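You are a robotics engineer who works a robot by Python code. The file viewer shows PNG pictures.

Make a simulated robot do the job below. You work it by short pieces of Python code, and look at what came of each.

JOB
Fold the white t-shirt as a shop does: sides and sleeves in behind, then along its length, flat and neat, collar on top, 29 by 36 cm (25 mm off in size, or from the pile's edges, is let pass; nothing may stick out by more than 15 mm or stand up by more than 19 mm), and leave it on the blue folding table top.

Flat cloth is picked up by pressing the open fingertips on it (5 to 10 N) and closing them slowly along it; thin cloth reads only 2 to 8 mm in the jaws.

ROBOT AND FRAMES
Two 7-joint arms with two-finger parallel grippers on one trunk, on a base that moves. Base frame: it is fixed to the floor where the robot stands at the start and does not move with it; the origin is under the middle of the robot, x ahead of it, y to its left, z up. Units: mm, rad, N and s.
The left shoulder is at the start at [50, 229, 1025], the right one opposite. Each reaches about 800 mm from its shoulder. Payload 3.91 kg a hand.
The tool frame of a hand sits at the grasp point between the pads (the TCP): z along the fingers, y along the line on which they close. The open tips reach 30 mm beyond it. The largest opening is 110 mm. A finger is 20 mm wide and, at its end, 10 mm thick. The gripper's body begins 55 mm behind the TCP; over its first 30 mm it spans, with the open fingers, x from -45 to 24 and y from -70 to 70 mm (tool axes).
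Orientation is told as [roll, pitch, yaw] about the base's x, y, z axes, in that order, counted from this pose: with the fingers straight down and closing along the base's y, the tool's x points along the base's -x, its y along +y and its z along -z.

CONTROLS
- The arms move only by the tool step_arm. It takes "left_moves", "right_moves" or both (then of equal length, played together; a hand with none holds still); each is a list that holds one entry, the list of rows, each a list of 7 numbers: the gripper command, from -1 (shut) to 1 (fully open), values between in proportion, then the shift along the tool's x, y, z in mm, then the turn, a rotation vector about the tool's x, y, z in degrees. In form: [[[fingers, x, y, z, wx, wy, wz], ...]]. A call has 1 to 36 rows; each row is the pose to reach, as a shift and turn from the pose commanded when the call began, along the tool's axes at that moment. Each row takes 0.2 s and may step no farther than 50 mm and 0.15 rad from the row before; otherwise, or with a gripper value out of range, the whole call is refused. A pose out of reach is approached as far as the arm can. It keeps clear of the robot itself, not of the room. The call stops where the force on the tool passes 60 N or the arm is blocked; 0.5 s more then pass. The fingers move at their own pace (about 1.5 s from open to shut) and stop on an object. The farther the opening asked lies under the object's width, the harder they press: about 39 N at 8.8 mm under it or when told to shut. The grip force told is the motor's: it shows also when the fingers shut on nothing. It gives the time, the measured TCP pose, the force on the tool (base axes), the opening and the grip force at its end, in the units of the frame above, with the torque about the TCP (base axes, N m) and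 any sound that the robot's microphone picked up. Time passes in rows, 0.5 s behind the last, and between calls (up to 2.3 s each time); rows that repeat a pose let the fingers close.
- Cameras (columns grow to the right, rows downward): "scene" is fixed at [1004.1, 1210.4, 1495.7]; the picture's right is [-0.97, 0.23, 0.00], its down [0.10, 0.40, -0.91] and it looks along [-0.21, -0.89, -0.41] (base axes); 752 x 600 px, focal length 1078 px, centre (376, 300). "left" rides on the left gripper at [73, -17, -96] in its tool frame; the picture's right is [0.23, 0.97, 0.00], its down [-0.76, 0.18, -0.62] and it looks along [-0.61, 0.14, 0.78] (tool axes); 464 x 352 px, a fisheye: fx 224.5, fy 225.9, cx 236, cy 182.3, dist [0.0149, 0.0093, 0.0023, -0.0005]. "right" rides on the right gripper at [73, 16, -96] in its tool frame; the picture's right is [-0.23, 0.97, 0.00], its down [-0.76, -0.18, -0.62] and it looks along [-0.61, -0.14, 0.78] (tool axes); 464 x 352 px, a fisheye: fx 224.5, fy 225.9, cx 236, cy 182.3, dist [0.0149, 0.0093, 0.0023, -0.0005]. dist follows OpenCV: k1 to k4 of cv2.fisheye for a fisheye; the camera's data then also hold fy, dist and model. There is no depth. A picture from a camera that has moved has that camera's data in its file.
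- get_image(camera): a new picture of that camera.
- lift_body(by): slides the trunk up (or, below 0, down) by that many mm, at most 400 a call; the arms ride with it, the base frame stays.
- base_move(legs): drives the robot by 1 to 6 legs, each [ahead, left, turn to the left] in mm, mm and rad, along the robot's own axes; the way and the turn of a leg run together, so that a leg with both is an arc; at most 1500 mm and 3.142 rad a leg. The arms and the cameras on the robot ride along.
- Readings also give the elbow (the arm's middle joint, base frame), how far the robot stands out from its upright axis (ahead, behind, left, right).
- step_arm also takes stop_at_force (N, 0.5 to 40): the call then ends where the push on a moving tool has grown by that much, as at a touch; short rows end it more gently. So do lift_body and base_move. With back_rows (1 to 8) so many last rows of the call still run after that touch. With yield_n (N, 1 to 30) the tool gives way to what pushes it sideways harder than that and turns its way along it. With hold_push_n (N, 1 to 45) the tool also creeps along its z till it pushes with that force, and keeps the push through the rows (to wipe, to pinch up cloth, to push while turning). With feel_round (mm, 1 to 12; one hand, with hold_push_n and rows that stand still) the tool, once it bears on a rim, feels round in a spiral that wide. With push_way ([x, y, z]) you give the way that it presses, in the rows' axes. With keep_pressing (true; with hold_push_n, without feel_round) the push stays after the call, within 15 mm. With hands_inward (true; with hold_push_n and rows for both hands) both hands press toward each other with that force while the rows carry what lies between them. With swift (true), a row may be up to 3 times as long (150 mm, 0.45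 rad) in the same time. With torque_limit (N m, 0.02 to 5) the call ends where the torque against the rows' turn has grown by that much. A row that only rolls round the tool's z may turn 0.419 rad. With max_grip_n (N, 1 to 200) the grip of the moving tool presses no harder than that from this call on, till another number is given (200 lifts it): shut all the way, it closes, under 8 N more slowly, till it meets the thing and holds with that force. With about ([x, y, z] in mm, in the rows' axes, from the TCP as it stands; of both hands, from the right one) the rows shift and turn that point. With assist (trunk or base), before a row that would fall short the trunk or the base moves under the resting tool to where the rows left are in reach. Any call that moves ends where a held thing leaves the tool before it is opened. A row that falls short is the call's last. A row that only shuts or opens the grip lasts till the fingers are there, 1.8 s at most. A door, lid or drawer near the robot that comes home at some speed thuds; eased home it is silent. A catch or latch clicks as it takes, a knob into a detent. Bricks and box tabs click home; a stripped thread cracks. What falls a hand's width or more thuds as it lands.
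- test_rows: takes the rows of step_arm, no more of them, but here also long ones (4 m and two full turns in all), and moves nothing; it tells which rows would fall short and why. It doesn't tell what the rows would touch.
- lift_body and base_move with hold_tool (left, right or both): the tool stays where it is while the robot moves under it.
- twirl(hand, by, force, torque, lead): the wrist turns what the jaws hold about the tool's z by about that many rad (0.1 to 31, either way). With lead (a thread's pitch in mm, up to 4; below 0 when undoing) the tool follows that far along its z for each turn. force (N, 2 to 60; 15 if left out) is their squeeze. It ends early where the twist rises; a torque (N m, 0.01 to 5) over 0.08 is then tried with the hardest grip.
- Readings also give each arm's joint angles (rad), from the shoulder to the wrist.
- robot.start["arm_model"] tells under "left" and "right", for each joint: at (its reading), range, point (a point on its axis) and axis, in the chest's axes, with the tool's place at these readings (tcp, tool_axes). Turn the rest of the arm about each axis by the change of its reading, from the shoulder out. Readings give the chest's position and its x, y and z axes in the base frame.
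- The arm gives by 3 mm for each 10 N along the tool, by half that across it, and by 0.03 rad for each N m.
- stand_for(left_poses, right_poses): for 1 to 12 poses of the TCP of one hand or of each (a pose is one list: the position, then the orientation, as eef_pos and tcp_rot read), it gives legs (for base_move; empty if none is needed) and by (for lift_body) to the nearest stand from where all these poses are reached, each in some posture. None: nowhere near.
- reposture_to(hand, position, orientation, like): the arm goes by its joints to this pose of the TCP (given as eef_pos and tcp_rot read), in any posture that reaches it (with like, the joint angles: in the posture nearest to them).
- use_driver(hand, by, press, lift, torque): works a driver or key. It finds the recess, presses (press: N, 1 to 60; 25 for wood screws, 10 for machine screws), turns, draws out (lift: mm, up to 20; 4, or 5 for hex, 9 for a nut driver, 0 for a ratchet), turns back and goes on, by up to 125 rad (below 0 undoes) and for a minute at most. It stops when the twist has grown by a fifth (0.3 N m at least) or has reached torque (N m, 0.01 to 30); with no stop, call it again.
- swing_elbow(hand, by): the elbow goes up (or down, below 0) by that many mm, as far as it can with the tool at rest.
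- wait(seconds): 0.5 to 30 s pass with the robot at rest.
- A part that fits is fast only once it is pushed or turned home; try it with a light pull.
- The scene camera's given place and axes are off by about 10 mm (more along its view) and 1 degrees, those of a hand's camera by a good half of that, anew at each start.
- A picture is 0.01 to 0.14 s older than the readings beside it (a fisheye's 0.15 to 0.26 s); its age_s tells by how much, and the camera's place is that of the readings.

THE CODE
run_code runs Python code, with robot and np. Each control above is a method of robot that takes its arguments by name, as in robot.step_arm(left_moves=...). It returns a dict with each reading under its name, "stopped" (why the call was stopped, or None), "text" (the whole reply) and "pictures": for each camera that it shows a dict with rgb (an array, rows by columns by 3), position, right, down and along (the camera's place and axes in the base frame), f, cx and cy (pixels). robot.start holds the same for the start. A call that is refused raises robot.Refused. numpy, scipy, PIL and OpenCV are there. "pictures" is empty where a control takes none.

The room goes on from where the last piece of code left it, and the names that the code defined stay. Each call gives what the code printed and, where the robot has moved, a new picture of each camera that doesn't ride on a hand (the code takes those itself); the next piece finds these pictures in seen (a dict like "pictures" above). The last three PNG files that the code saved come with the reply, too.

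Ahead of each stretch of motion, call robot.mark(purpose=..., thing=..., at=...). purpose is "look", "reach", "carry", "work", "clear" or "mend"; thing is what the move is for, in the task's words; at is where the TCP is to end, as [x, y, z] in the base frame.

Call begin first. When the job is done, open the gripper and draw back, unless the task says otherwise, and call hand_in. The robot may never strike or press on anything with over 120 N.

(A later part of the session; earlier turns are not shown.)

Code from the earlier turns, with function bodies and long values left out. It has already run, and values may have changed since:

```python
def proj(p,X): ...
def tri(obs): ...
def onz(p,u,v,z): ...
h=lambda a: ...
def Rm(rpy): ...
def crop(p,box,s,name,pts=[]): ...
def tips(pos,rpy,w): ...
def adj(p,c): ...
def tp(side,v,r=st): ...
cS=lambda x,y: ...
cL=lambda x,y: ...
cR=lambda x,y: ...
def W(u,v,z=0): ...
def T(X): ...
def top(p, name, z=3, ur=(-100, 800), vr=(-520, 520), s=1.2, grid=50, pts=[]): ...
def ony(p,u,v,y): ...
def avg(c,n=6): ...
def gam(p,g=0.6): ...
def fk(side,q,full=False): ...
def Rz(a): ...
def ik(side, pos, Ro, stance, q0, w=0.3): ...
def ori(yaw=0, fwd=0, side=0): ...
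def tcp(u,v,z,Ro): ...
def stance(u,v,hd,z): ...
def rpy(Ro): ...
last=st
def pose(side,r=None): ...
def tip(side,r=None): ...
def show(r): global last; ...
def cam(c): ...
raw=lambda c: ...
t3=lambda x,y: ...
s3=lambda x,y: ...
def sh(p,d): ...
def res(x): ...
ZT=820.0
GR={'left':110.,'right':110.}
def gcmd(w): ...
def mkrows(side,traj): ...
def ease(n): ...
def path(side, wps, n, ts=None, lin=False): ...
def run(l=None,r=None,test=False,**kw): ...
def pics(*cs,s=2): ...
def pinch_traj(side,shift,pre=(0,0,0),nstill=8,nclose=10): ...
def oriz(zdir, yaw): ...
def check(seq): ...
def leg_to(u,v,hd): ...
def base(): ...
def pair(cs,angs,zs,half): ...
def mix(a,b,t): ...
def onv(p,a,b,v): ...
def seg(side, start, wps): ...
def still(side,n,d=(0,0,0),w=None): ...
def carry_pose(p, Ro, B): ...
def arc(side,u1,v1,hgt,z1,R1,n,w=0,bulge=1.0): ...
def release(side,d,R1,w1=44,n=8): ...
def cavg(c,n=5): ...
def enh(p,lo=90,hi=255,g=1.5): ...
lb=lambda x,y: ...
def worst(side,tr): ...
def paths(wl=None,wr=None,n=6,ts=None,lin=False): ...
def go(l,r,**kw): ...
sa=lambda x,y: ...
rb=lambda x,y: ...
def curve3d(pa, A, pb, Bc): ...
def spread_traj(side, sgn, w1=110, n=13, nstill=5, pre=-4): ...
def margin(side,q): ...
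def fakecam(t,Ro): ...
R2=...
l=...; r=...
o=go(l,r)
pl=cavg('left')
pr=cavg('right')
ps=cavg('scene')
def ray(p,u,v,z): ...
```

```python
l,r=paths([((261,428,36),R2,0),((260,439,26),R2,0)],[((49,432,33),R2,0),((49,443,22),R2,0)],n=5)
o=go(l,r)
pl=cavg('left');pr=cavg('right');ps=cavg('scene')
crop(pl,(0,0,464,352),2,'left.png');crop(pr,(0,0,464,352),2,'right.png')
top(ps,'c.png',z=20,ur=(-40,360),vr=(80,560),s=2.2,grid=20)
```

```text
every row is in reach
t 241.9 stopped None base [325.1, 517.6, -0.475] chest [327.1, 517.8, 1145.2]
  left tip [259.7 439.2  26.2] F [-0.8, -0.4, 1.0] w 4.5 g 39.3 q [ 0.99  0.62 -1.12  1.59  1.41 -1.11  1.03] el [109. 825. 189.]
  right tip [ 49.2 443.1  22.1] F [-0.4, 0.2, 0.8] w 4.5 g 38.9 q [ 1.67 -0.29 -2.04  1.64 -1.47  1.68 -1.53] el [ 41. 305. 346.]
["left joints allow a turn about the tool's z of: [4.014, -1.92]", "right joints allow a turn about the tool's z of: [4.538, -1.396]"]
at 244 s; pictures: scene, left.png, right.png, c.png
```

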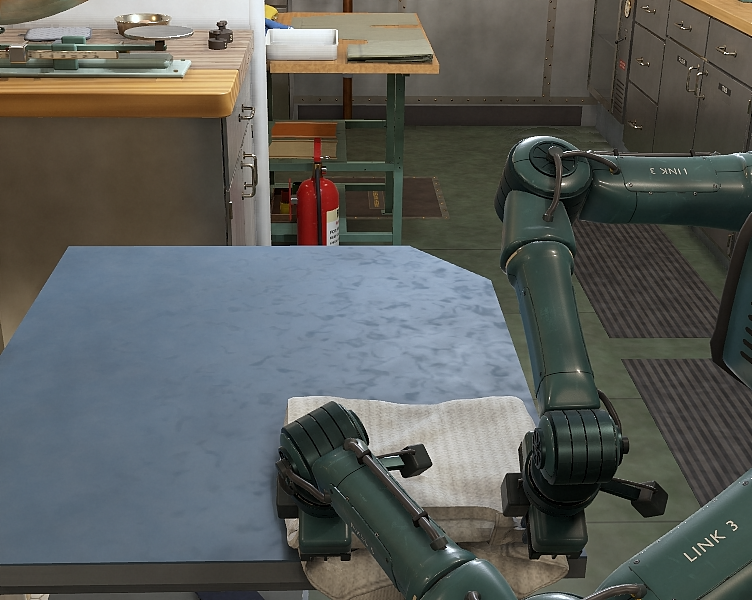

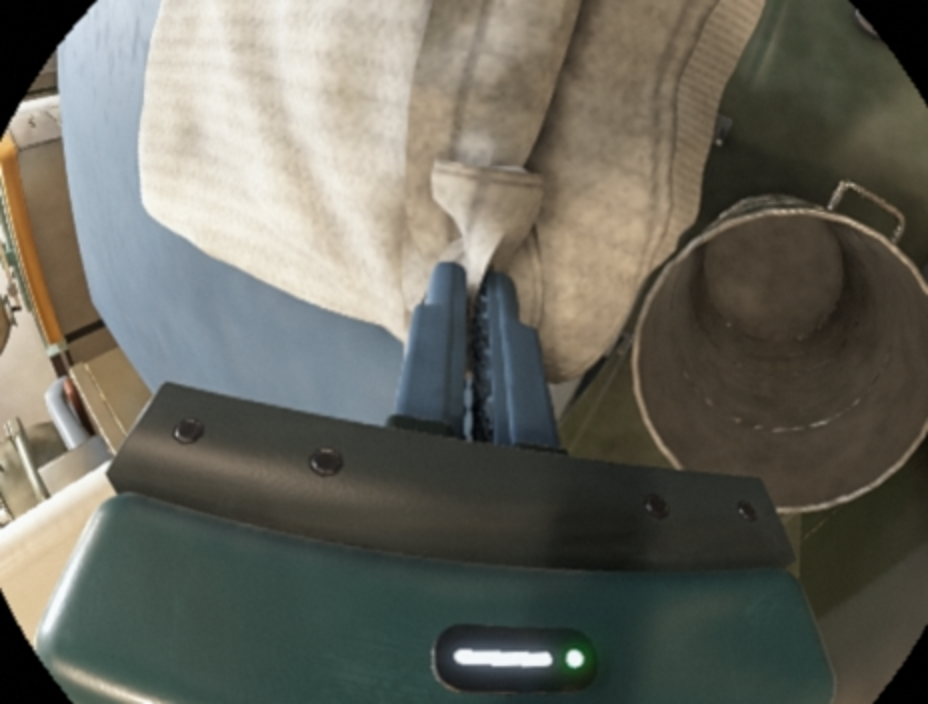

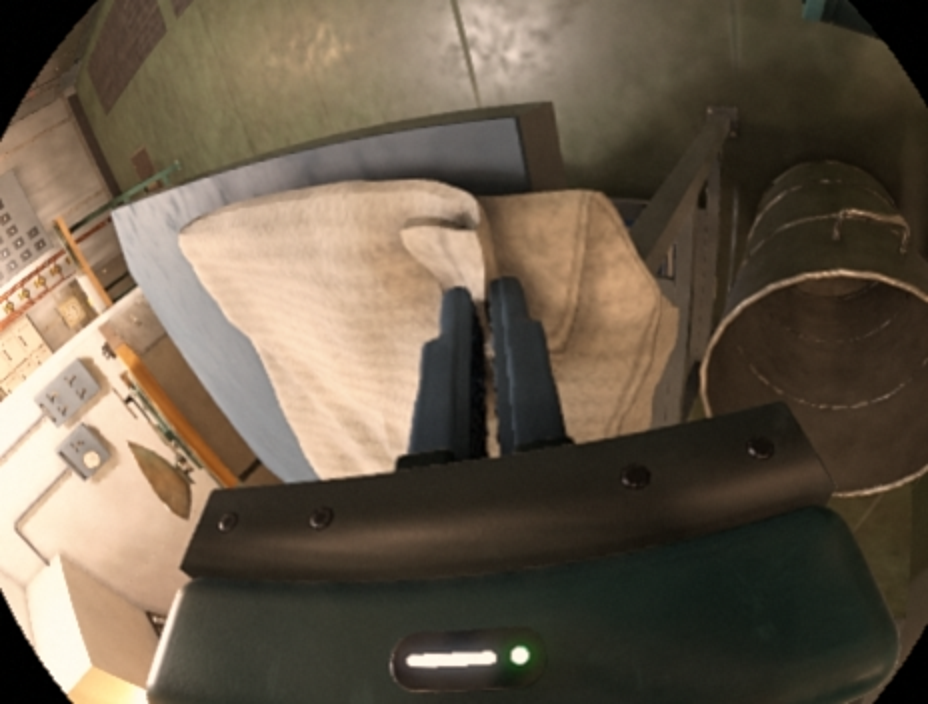

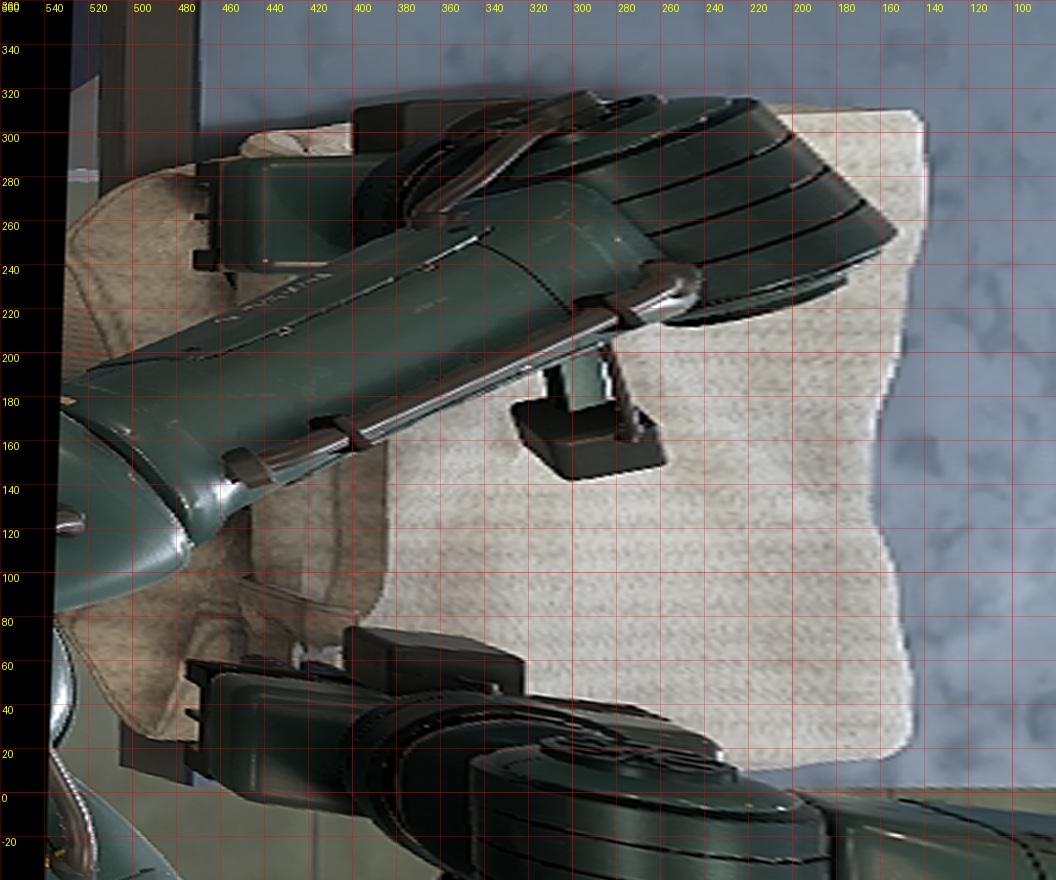

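```python
print(base(),tip('left'),tip('right'),GR)
pl=cavg('left');pr=cavg('right');ps=cavg('scene')
top(pl,'a.png',z=3,ur=(120,360),vr=(340,560),s=4,grid=20)
top(pr,'b.png',z=3,ur=(-40,200),vr=(340,560),s=4,grid=20)
crop(ps,(270,480,600,600),4,'c.png')
for n,p in (('l',pl),('r',pr),('s',ps)): print(n,T(np.array(p['position'])).round())
```

```text
[-259.5  512.3  -14.8] [259.728 439.211  26.214] [ 49.188 443.072  22.128] {'left': 0.0, 'right': 0.0}
l [188. 502. 141.]
r [-30. 528. 119.]
s [ 249. 1337.  685.]
at 244 s; pictures: a.png, b.png, c.png
```

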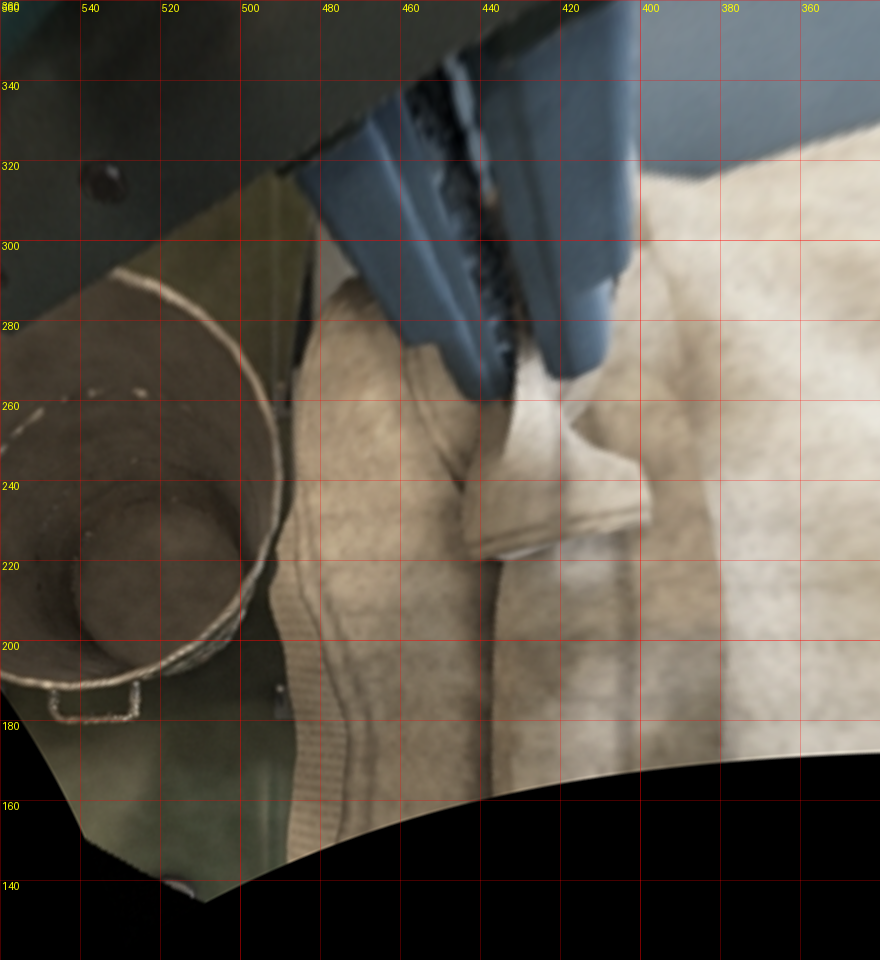

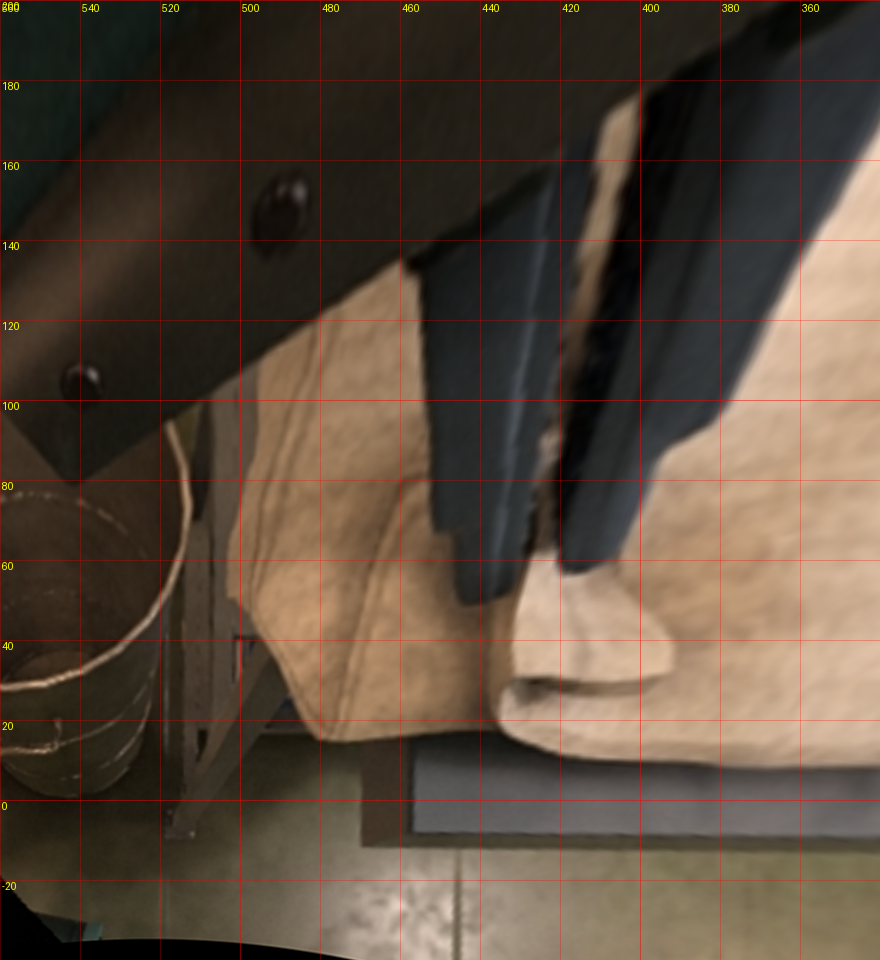

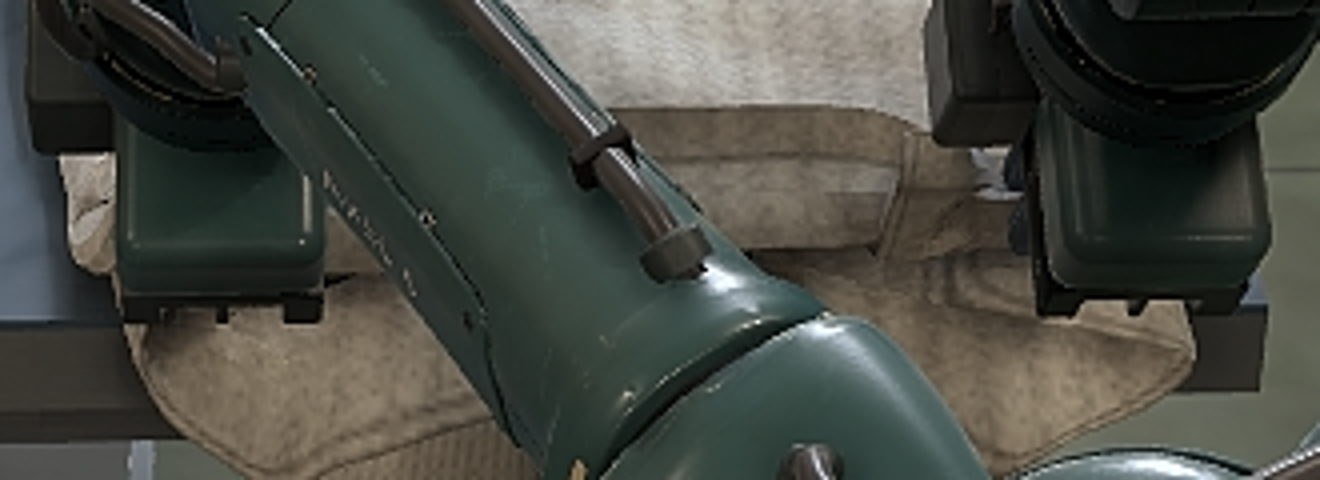

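```python
def cat(vf,S,a,s,z0=14):
    hh=np.hypot(s,a)-a;x=a*np.arcsinh(s/a);return vf+(S-s)+x,z0+hh
for s in (300,260,220,180,140,100,60,30): print(s,np.round(cat(112,300,70,s)))
for czz in (1145,1200):
  for fin in [(-259,447,-15),(-250,447,-15)]:
    B2=stance(*fin,czz);print(fin,czz)
    seq=[]
    for v,z,t in [(378,20,-30),(320,120,-30),(240,230,-30),(170,315,-25),(265,250,-28),(335,155,-30),(390,65,-30),(412,24,-30)]:
        seq.append((B2,(260,v-2,z+2,ori(0,0,t)),(49,v+2,z-2,ori(0,0,t))))
    check(seq)
print(last['trunk travel left (down, up)'])
```

```text
300 [263. 252.]
260 [294. 213.]
220 [322. 175.]
180 [349. 137.]
140 [373. 101.]
100 [393.  66.]
60 [406.  36.]
30 [411.  20.]
(-259, 447, -15) 1145
[ 1.03  0.6  -1.16  1.57  1.37 -1.18  1.09] 0.0 [115. 749. 196.] | [ 1.67 -0.23 -2.02  1.67 -1.49  1.61 -1.54] 0.0 [ 40. 223. 346.]
[ 1.24  0.44 -1.13  1.52  1.42 -1.34  1.23] 0.0 [144. 696. 239.] | [ 1.88  0.01 -1.87  1.9  -1.37  1.72 -1.6 ] 0.0 [ 21. 152. 413.]
[ 1.49  0.16 -1.09  1.22  1.48 -1.47  1.28] 0.0 [155. 606. 309.] | [ 2.08  0.32 -1.74  2.01 -1.25  1.89 -1.81] 0.0 [-36.  68. 468.]
[ 1.81 -0.26 -1.07  0.5   1.51 -1.6   1.07] 0.0 [ 98. 488. 403.] | [ 2.28  0.58 -1.74  1.96 -1.16  1.96 -2.12] 0.0 [-110.   10.  498.]
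[ 1.52  0.2  -1.06  1.26  1.5  -1.56  1.29] 0.0 [157. 618. 319.] | [ 2.19  0.26 -1.76  1.95 -1.14  1.82 -1.83] 0.0 [-43.  89. 498.]
[ 1.28  0.47 -1.07  1.55  1.46 -1.42  1.25] 0.0 [146. 705. 252.] | [ 2.02 -0.04 -1.86  1.86 -1.24  1.69 -1.64] 0.0 [  9. 170. 454.]
[ 1.09  0.64 -1.1   1.64  1.41 -1.27  1.12] 0.0 [119. 759. 212.] | [ 1.84 -0.27 -1.99  1.68 -1.34  1.59 -1.56] 0.0 [ 32. 237. 394.]
[ 1.    0.69 -1.12  1.64  1.4  -1.2   1.05] 0.0 [105. 777. 198.] | [ 1.7  -0.35 -2.03  1.57 -1.42  1.59 -1.55] 0.0 [ 36. 259. 354.]
(-250, 447, -15) 1145
[ 1.03  0.61 -1.16  1.61  1.35 -1.18  1.12] 0.0 [122. 753. 195.] | [ 1.67 -0.23 -2.02  1.7  -1.49  1.61 -1.51] 0.0 [ 49. 223. 346.]
[ 1.23  0.45 -1.13  1.56  1.41 -1.34  1.26] 0.0 [152. 699. 238.] | [ 1.88  0.01 -1.87  1.93 -1.37  1.72 -1.57] 0.0 [ 30. 151. 414.]
[ 1.48  0.17 -1.09  1.27  1.47 -1.48  1.31] 0.0 [164. 609. 307.] | [ 2.08  0.33 -1.73  2.04 -1.24  1.89 -1.78] 0.0 [-28.  66. 468.]
[ 1.79 -0.23 -1.07  0.59  1.51 -1.6   1.13] 0.0 [114. 496. 398.] | [ 2.29  0.6  -1.73  1.99 -1.14  1.96 -2.1 ] 0.0 [-106.    8.  499.]
[ 1.51  0.21 -1.06  1.3   1.5  -1.56  1.32] 0.0 [166. 621. 317.] | [ 2.2   0.27 -1.76  1.99 -1.12  1.82 -1.81] 0.0 [-37.  88. 500.]
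[ 1.27  0.48 -1.07  1.59  1.45 -1.42  1.27] 0.0 [155. 707. 250.] | [ 2.03 -0.04 -1.86  1.89 -1.22  1.68 -1.62] 0.0 [ 17. 171. 457.]
[ 1.08  0.65 -1.11  1.68  1.41 -1.27  1.15] 0.0 [126. 763. 211.] | [ 1.85 -0.28 -1.99  1.71 -1.32  1.58 -1.54] 0.0 [ 40. 238. 398.]
[ 1.    0.7  -1.12  1.67  1.39 -1.19  1.08] 0.0 [112. 781. 197.] | [ 1.7  -0.35 -2.03  1.6  -1.41  1.59 -1.52] 0.0 [ 45. 259. 354.]
(-259, 447, -15) 1200
[ 0.95  0.57 -1.19  1.49  1.33 -1.09  1.02] 0.0 [106. 743. 230.] | [ 1.56 -0.28 -2.13  1.59 -1.57  1.54 -1.54] 0.0 [ 40. 234. 367.]
[ 1.15  0.44 -1.16  1.49  1.36 -1.26  1.19] 0.0 [135. 698. 269.] | [ 1.8  -0.04 -1.98  1.87 -1.46  1.63 -1.57] 0.0 [ 30. 163. 441.]
[ 1.39  0.18 -1.13  1.27  1.42 -1.4   1.27] 0.0 [153. 614. 332.] | [ 2.02  0.29 -1.86  2.05 -1.34  1.77 -1.75] 0.0 [-23.  74. 507.]
[ 1.66 -0.18 -1.1   0.71  1.46 -1.53  1.15] 0.0 [119. 507. 417.] | [ 2.17  0.6  -1.76  2.06 -1.26  1.88 -2.04] 0.0 [-96.   2. 527.]
[ 1.41  0.23 -1.1   1.32  1.44 -1.48  1.28] 0.0 [156. 628. 342.] | [ 2.05  0.25 -1.8   2.01 -1.27  1.78 -1.75] 0.0 [-21.  87. 516.]
[ 1.18  0.48 -1.12  1.55  1.4  -1.33  1.21] 0.0 [138. 710. 281.] | [ 1.86 -0.06 -1.91  1.86 -1.38  1.68 -1.58] 0.0 [ 27. 171. 462.]
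[ 1.    0.63 -1.15  1.58  1.37 -1.17  1.06] 0.0 [109. 758. 246.] | [ 1.66 -0.29 -2.05  1.62 -1.48  1.59 -1.54] 0.0 [ 39. 238. 397.]
[ 0.93  0.66 -1.16  1.55  1.36 -1.1   0.98] 0.0 [ 96. 772. 233.] | [ 1.51 -0.35 -2.07  1.49 -1.58  1.61 -1.55] 0.0 [ 36. 258. 353.]
(-250, 447, -15) 1200
[ 0.95  0.58 -1.19  1.53  1.31 -1.09  1.05] 0.0 [113. 748. 228.] | [ 1.56 -0.28 -2.13  1.62 -1.57  1.54 -1.51] 0.0 [ 49. 234. 367.]
[ 1.14  0.45 -1.16  1.53  1.35 -1.26  1.22] 0.0 [143. 701. 267.] | [ 1.79 -0.03 -1.98  1.91 -1.46  1.63 -1.54] 0.0 [ 39. 162. 441.]
[ 1.38  0.19 -1.13  1.31  1.41 -1.4   1.3 ] 0.0 [162. 616. 330.] | [ 2.02  0.3  -1.85  2.09 -1.33  1.77 -1.72] 0.0 [-15.  72. 507.]
[ 1.65 -0.16 -1.1   0.78  1.46 -1.54  1.19] 0.0 [131. 512. 413.] | [ 2.17  0.61 -1.75  2.09 -1.25  1.89 -2.02] 0.0 [-90.  -1. 526.]
[ 1.41  0.24 -1.1   1.36  1.44 -1.48  1.31] 0.0 [165. 631. 339.] | [ 2.05  0.25 -1.79  2.04 -1.26  1.78 -1.72] 0.0 [-13.  85. 516.]
[ 1.18  0.49 -1.12  1.59  1.39 -1.33  1.24] 0.0 [146. 713. 280.] | [ 1.86 -0.06 -1.91  1.89 -1.37  1.68 -1.55] 0.0 [ 36. 171. 462.]
[ 0.99  0.64 -1.15  1.62  1.35 -1.17  1.09] 0.0 [116. 762. 245.] | [ 1.66 -0.28 -2.04  1.66 -1.48  1.59 -1.51] 0.0 [ 48. 238. 397.]
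[ 0.92  0.68 -1.16  1.59  1.35 -1.09  1.01] 0.0 [103. 776. 233.] | [ 1.51 -0.35 -2.08  1.52 -1.58  1.61 -1.52] 0.0 [ 45. 258. 353.]
[-366.0, 137.0]
at 244 s; pictures: none, as the robot has not moved
```

```python
robot.mark(purpose='mend',thing='slide the t-shirt back onto the table and re-lay the hem flush with the neck',at=tcp(49,412,20,ori(0,0,-30)).tolist())
R3=ori(0,0,-28)
l,r=paths([((260,433,22),R3,0)],[((49,437,18),R3,0)],n=3)
l+= [l[-1]]*5; r+=[r[-1]]*5
pw=(pose('right')[1].T@np.array([0,0,-1.])).tolist()
o=run(l,r,hold_push_n=4,push_way=pw)
fl,fr=o['left_force'][2],o['right_force'][2]
if 2<fl<9 and 2<fr<9:
    b=base();o=robot.base_move(legs=[leg_to(b[0],b[1]-58,b[2])]);show(o)
pl,pr=pics('left','right')
ps=cavg('scene');top(ps,'c.png',z=20,ur=(-40,360),vr=(40,520),s=2.2,grid=20);
```

```text
t 246.0 stopped None base [325.1, 517.6, -0.475] chest [326.9, 518.0, 1145.2]
  left tip [260.  433.9  18.7] F [-0.9, 0.9, 3.3] w 4.5 g 38.2 q [ 1.05  0.56 -1.18  1.55  1.34 -1.21  1.12] el [120. 803. 196.]
  right tip [ 48.8 437.6  17.8] F [0.3, 1.4, 3.5] w 4.5 g 38.7 q [ 1.68 -0.19 -2.02  1.73 -1.51  1.58 -1.52] el [ 42. 275. 349.]
["left joints allow a turn about the tool's z of: [4.014, -1.92]", "right joints allow a turn about the tool's z of: [4.538, -1.396]"]
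t 247.6 stopped None base [315.3, 461.0, -0.47] chest [314.4, 461.2, 1145.0]
  left tip [259.8 375.8  18.4] F [-0.8, 0.1, 2.3] w 4.5 g 39.2 q [ 1.05  0.56 -1.18  1.55  1.34 -1.21  1.12] el [120. 745. 196.]
  right tip [ 48.9 379.2  17.5] F [-0.1, 0.7, 3.0] w 4.5 g 38.8 q [ 1.68 -0.18 -2.02  1.73 -1.51  1.58 -1.52] el [ 42. 216. 349.]
at 248 s; pictures: scene, left.png, right.png, c.png
```

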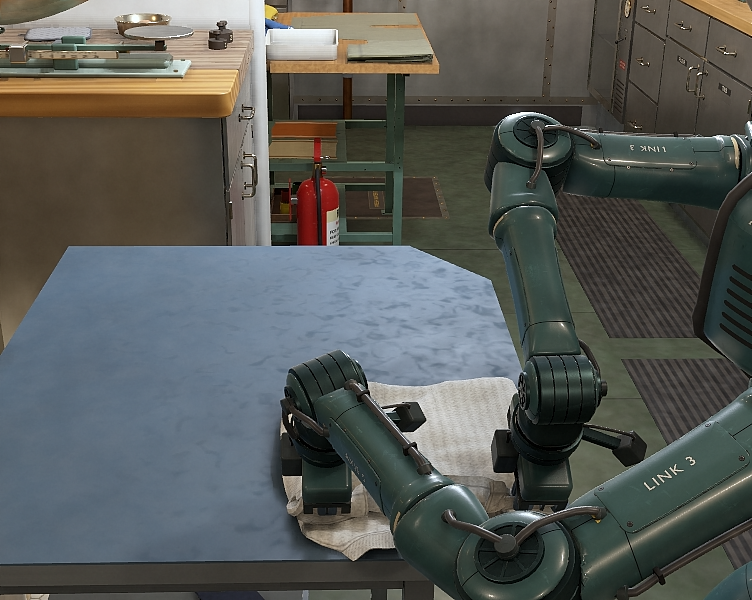

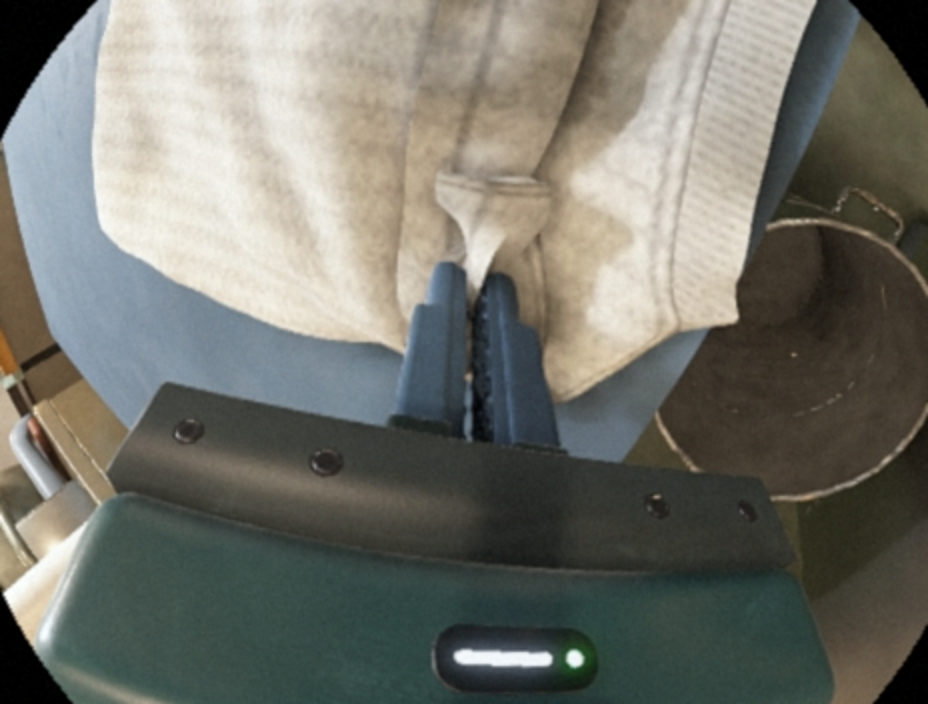

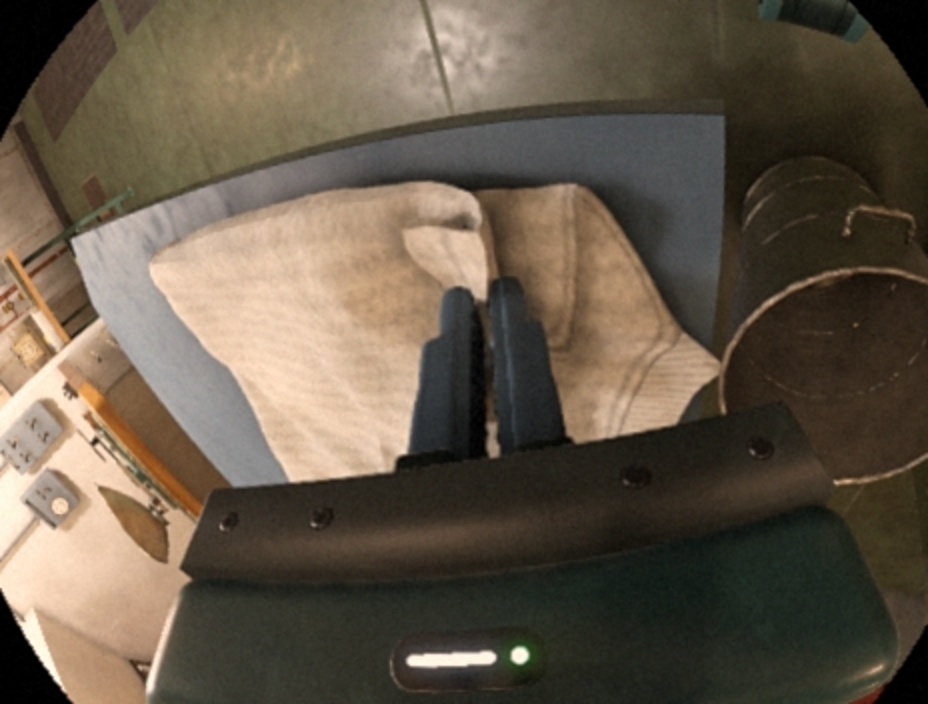

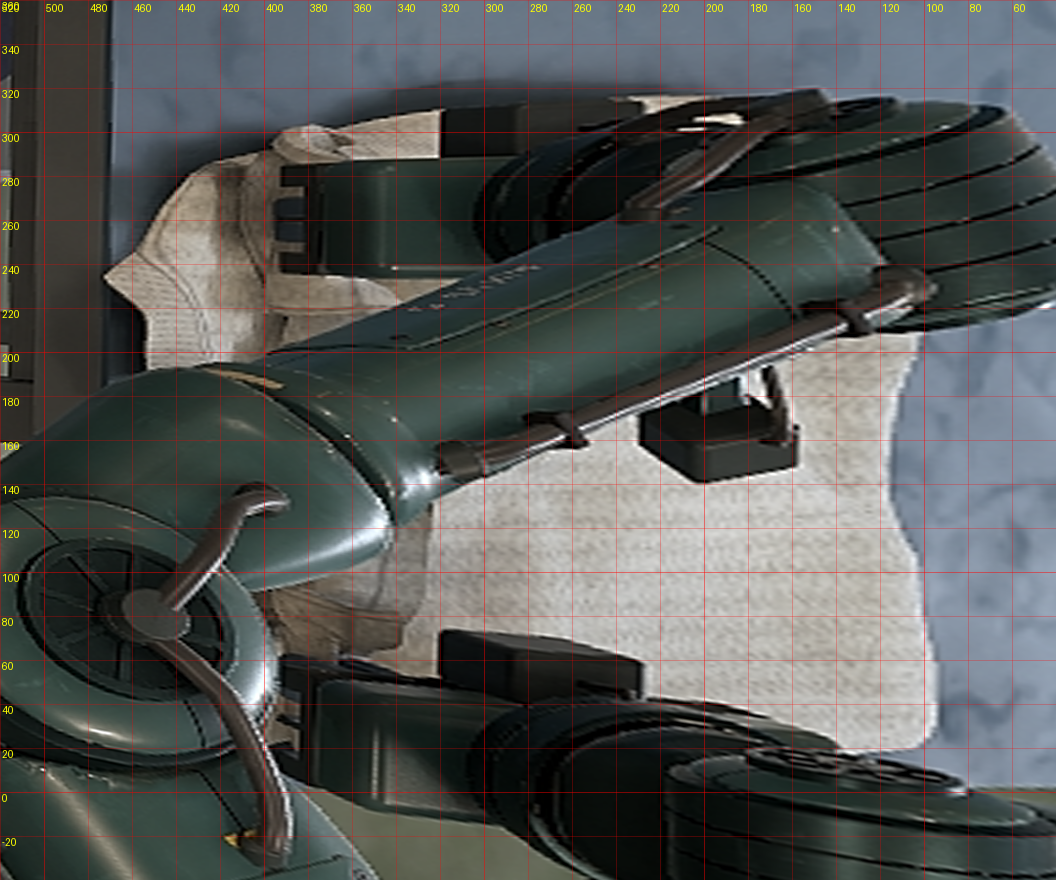

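```python
pl=cavg('left');pr=cavg('right')
top(pl,'a.png',z=6,ur=(120,360),vr=(280,500),s=4,grid=20)
top(pr,'b.png',z=6,ur=(-40,200),vr=(280,500),s=4,grid=20)
for n,p in (('l',pl),('r',pr),('s',ps)): print(n,T(np.array(p['position'])).round())
print(base())
```

```text
l [188. 422. 140.]
r [-30. 453. 123.]
s [ 249. 1337.  685.]
[-256.9  455.   -14.5]
at 248 s; pictures: a.png, b.png
```

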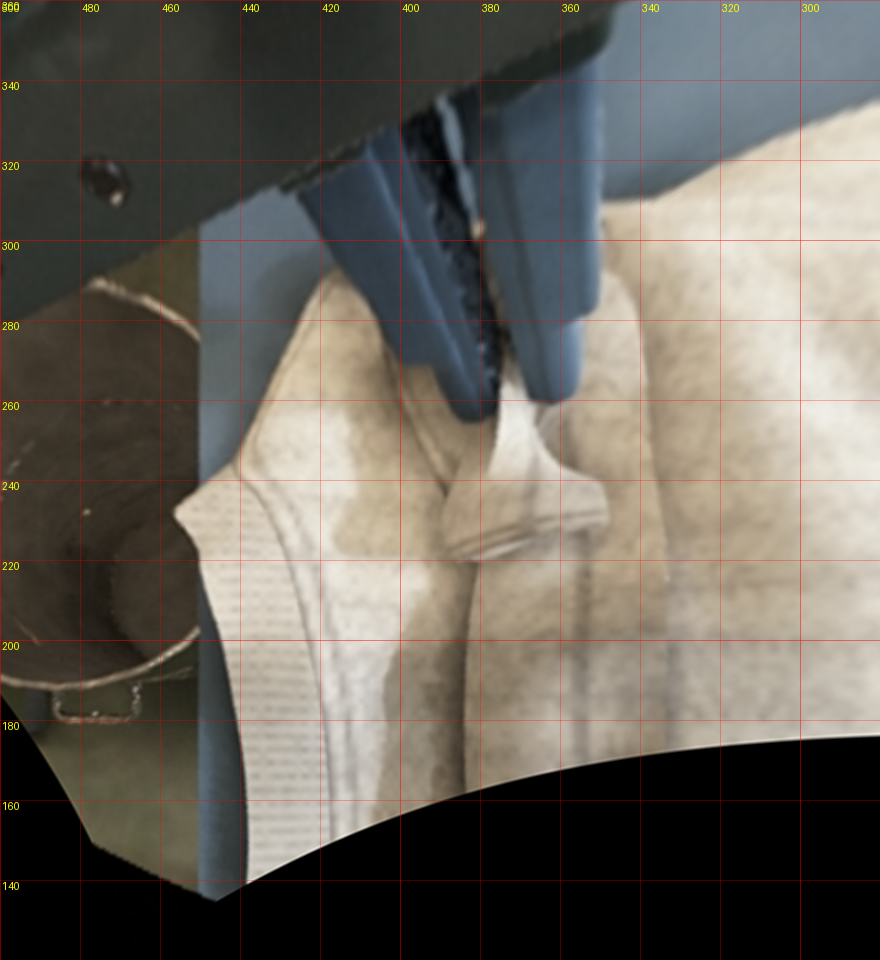

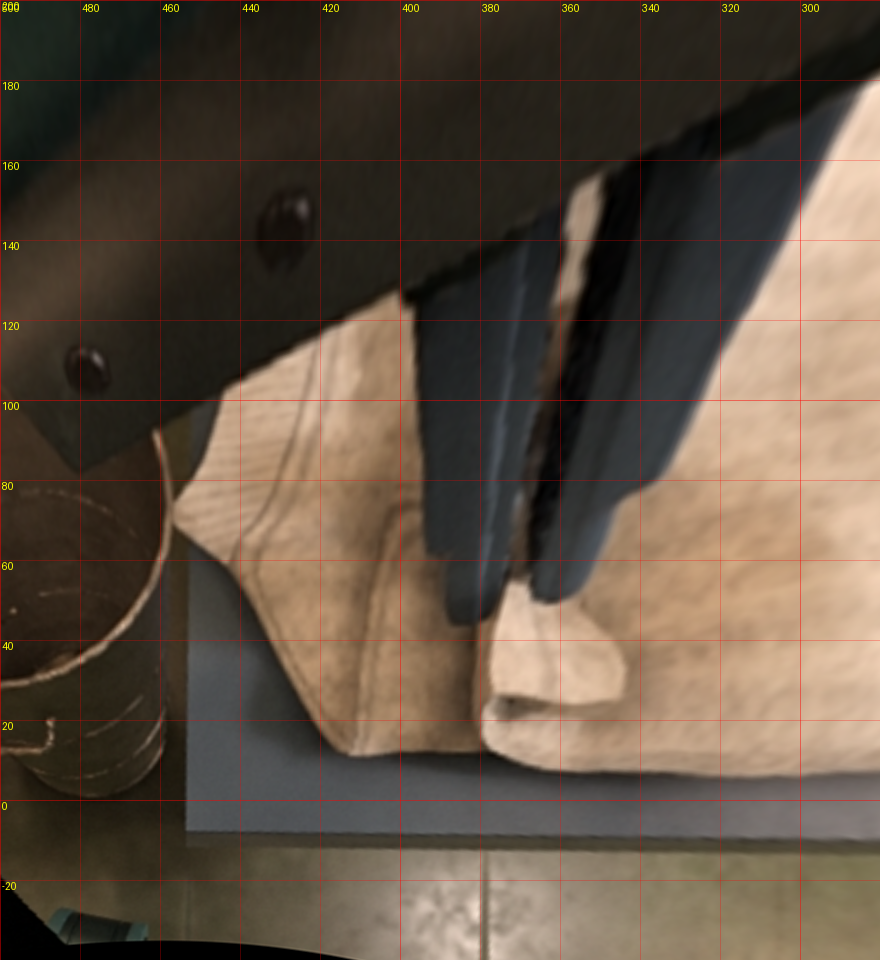

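```python
def both(pts,ul=260,ur=49,dv=1.5,dz=2.2,w=0):
    return [((ul,v-dv,z+dz),ori(0,0,t),w) for v,z,t in pts],[((ur,v+dv,z-dz),ori(0,0,t),w) for v,z,t in pts]
wl,wr=both([(366,58,-28),(335,125,-28),(275,205,-27),(215,268,-25),(176,301,-24)],ul=259,ur=48)
l,r=paths(wl,wr,n=13)
o=go(l,r)
pl,pr=pics('left','right')
ps=cam('scene');crop(ps,(250,200,620,600),3,'c.png')
```

```text
every row is in reach
t 250.7 stopped None base [315.3, 460.9, -0.47] chest [314.7, 461.0, 1144.9]
  left tip [259.2 174.6 303. ] F [-0.4, 0.5, -0.4] w 4.5 g 38.7 q [ 1.78 -0.26 -1.08  0.54  1.5  -1.59  1.09] el [103. 498. 394.]
  right tip [ 48.2 176.9 299. ] F [0.1, 0.7, -0.4] w 4.5 g 38.9 q [ 2.44  0.57 -1.95  2.   -1.1   1.79 -2.17] el [-132.   28.  527.]
["left joints allow a turn about the tool's z of: [4.014, -1.92]", "right joints allow a turn about the tool's z of: [5.411, -0.873]"]
at 252 s; pictures: scene, left.png, right.png, c.png
```

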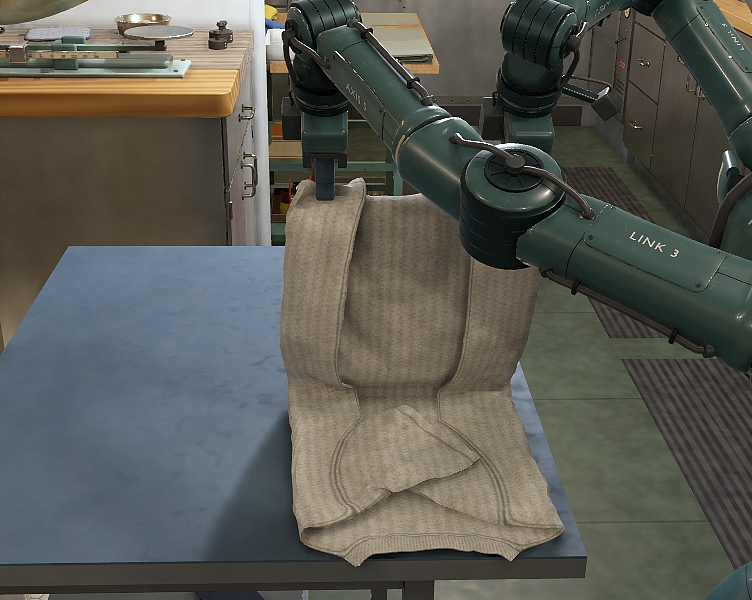

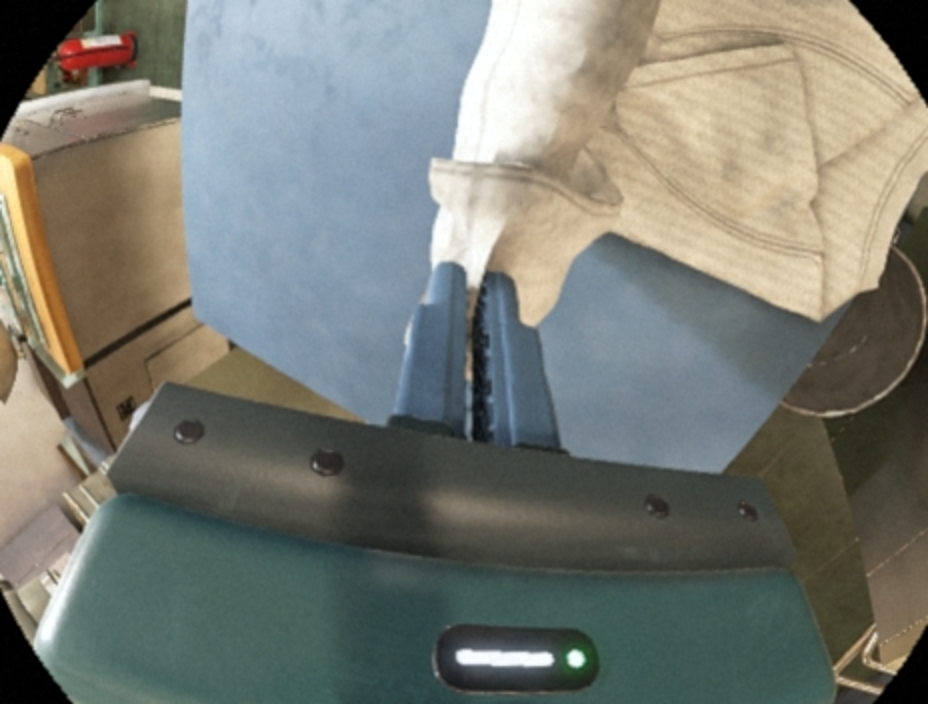

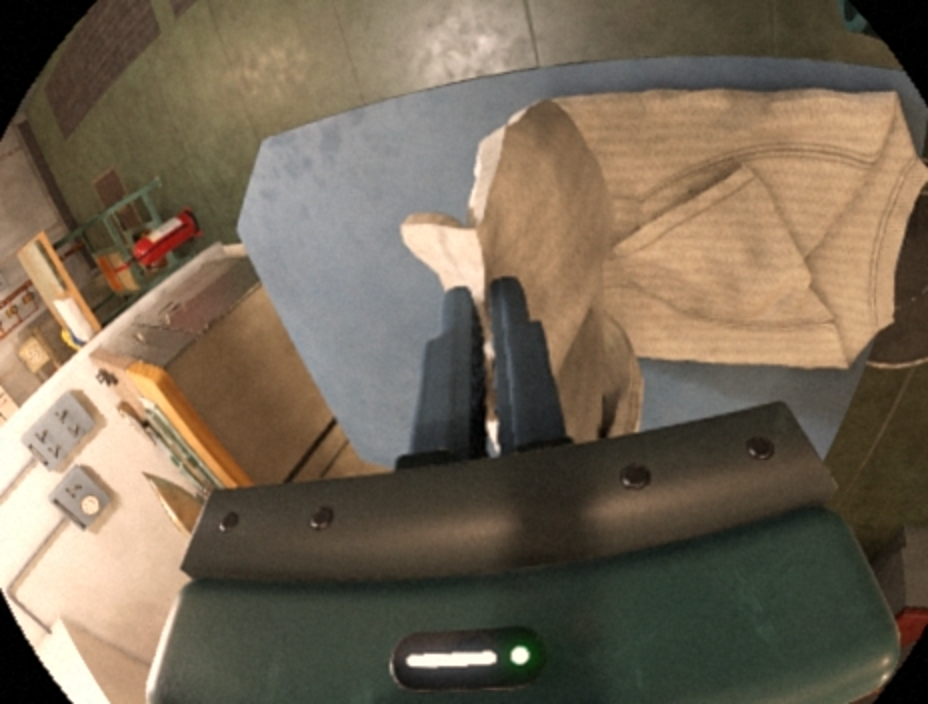

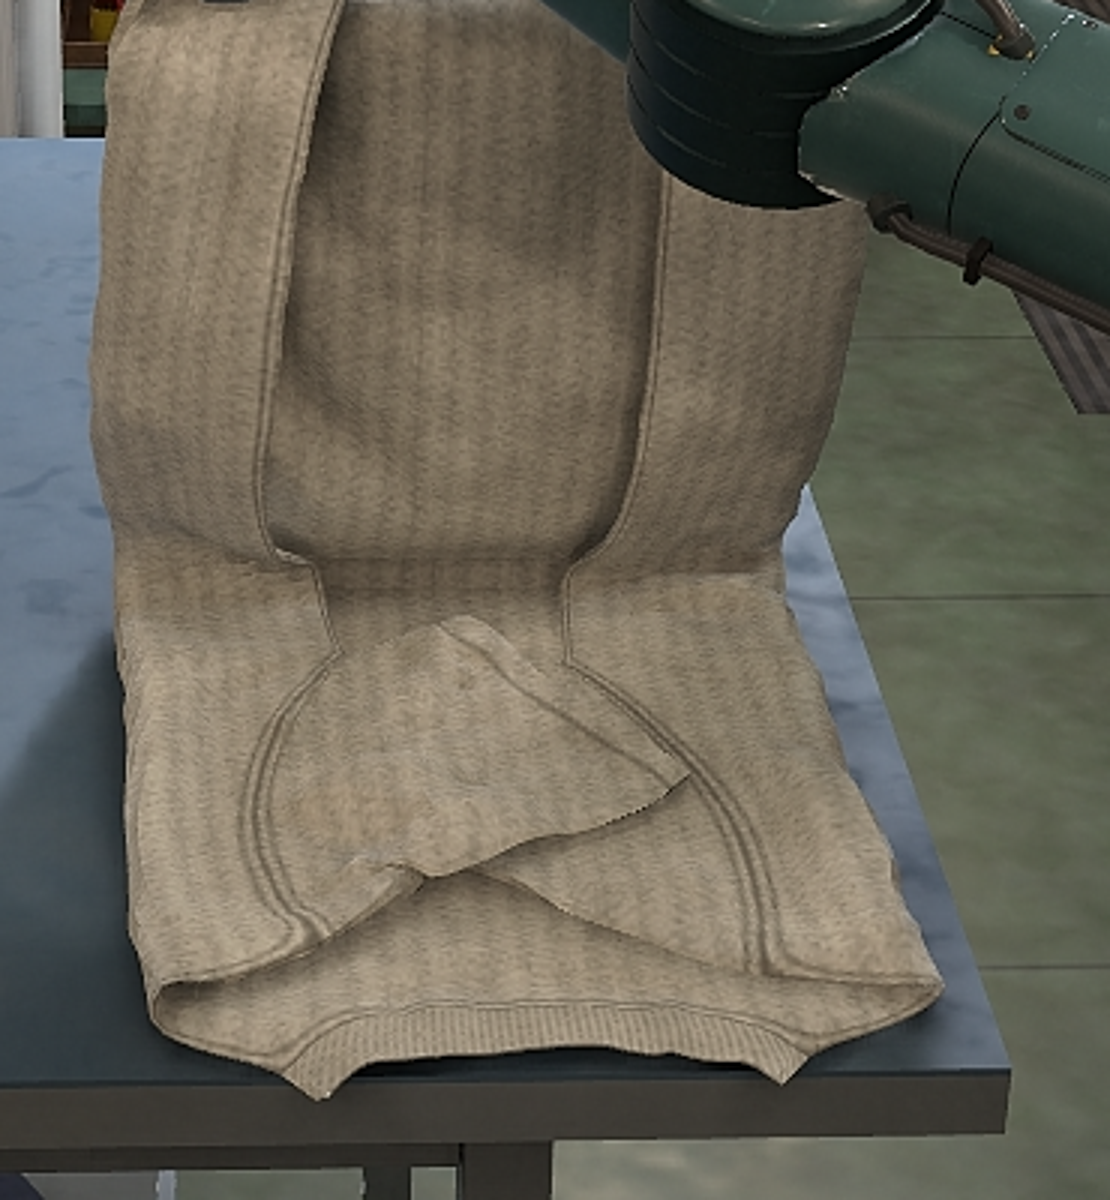

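```python
ps0=cavg('scene');top(ps0,'a.png',z=5,ur=(-40,360),vr=(40,520),s=2.2,grid=20)
wl,wr=both([(251,257,-27),(308,210,-28),(352,154,-29),(385,88,-30),(398,46,-30)],ul=259,ur=48)
l,r=paths(wl,wr,n=14)
o=go(l,r)
pl=cavg('left');pr=cavg('right')
top(pl,'b.png',z=6,ur=(120,360),vr=(280,500),s=4,grid=20)
top(pr,'c.png',z=6,ur=(-40,200),vr=(280,500),s=4,grid=20);
```

```text
every row is in reach
t 254.8 stopped None base [315.3, 460.9, -0.47] chest [314.5, 460.9, 1144.7]
  left tip [258.1 397.4  48.3] F [-0.6, 0.4, 0.1] w 4.5 g 39.0 q [ 1.04  0.63 -1.1   1.64  1.38 -1.26  1.12] el [115. 768. 202.]
  right tip [ 48.4 401.   44.6] F [-0.4, 0.6, 0.3] w 4.5 g 39.4 q [ 1.78 -0.28 -2.01  1.68 -1.38  1.58 -1.54] el [ 37. 246. 379.]
["left joints allow a turn about the tool's z of: [4.014, -1.92]", "right joints allow a turn about the tool's z of: [2.793, -1.396]"]
at 256 s; pictures: scene, a.png, b.png, c.png
```

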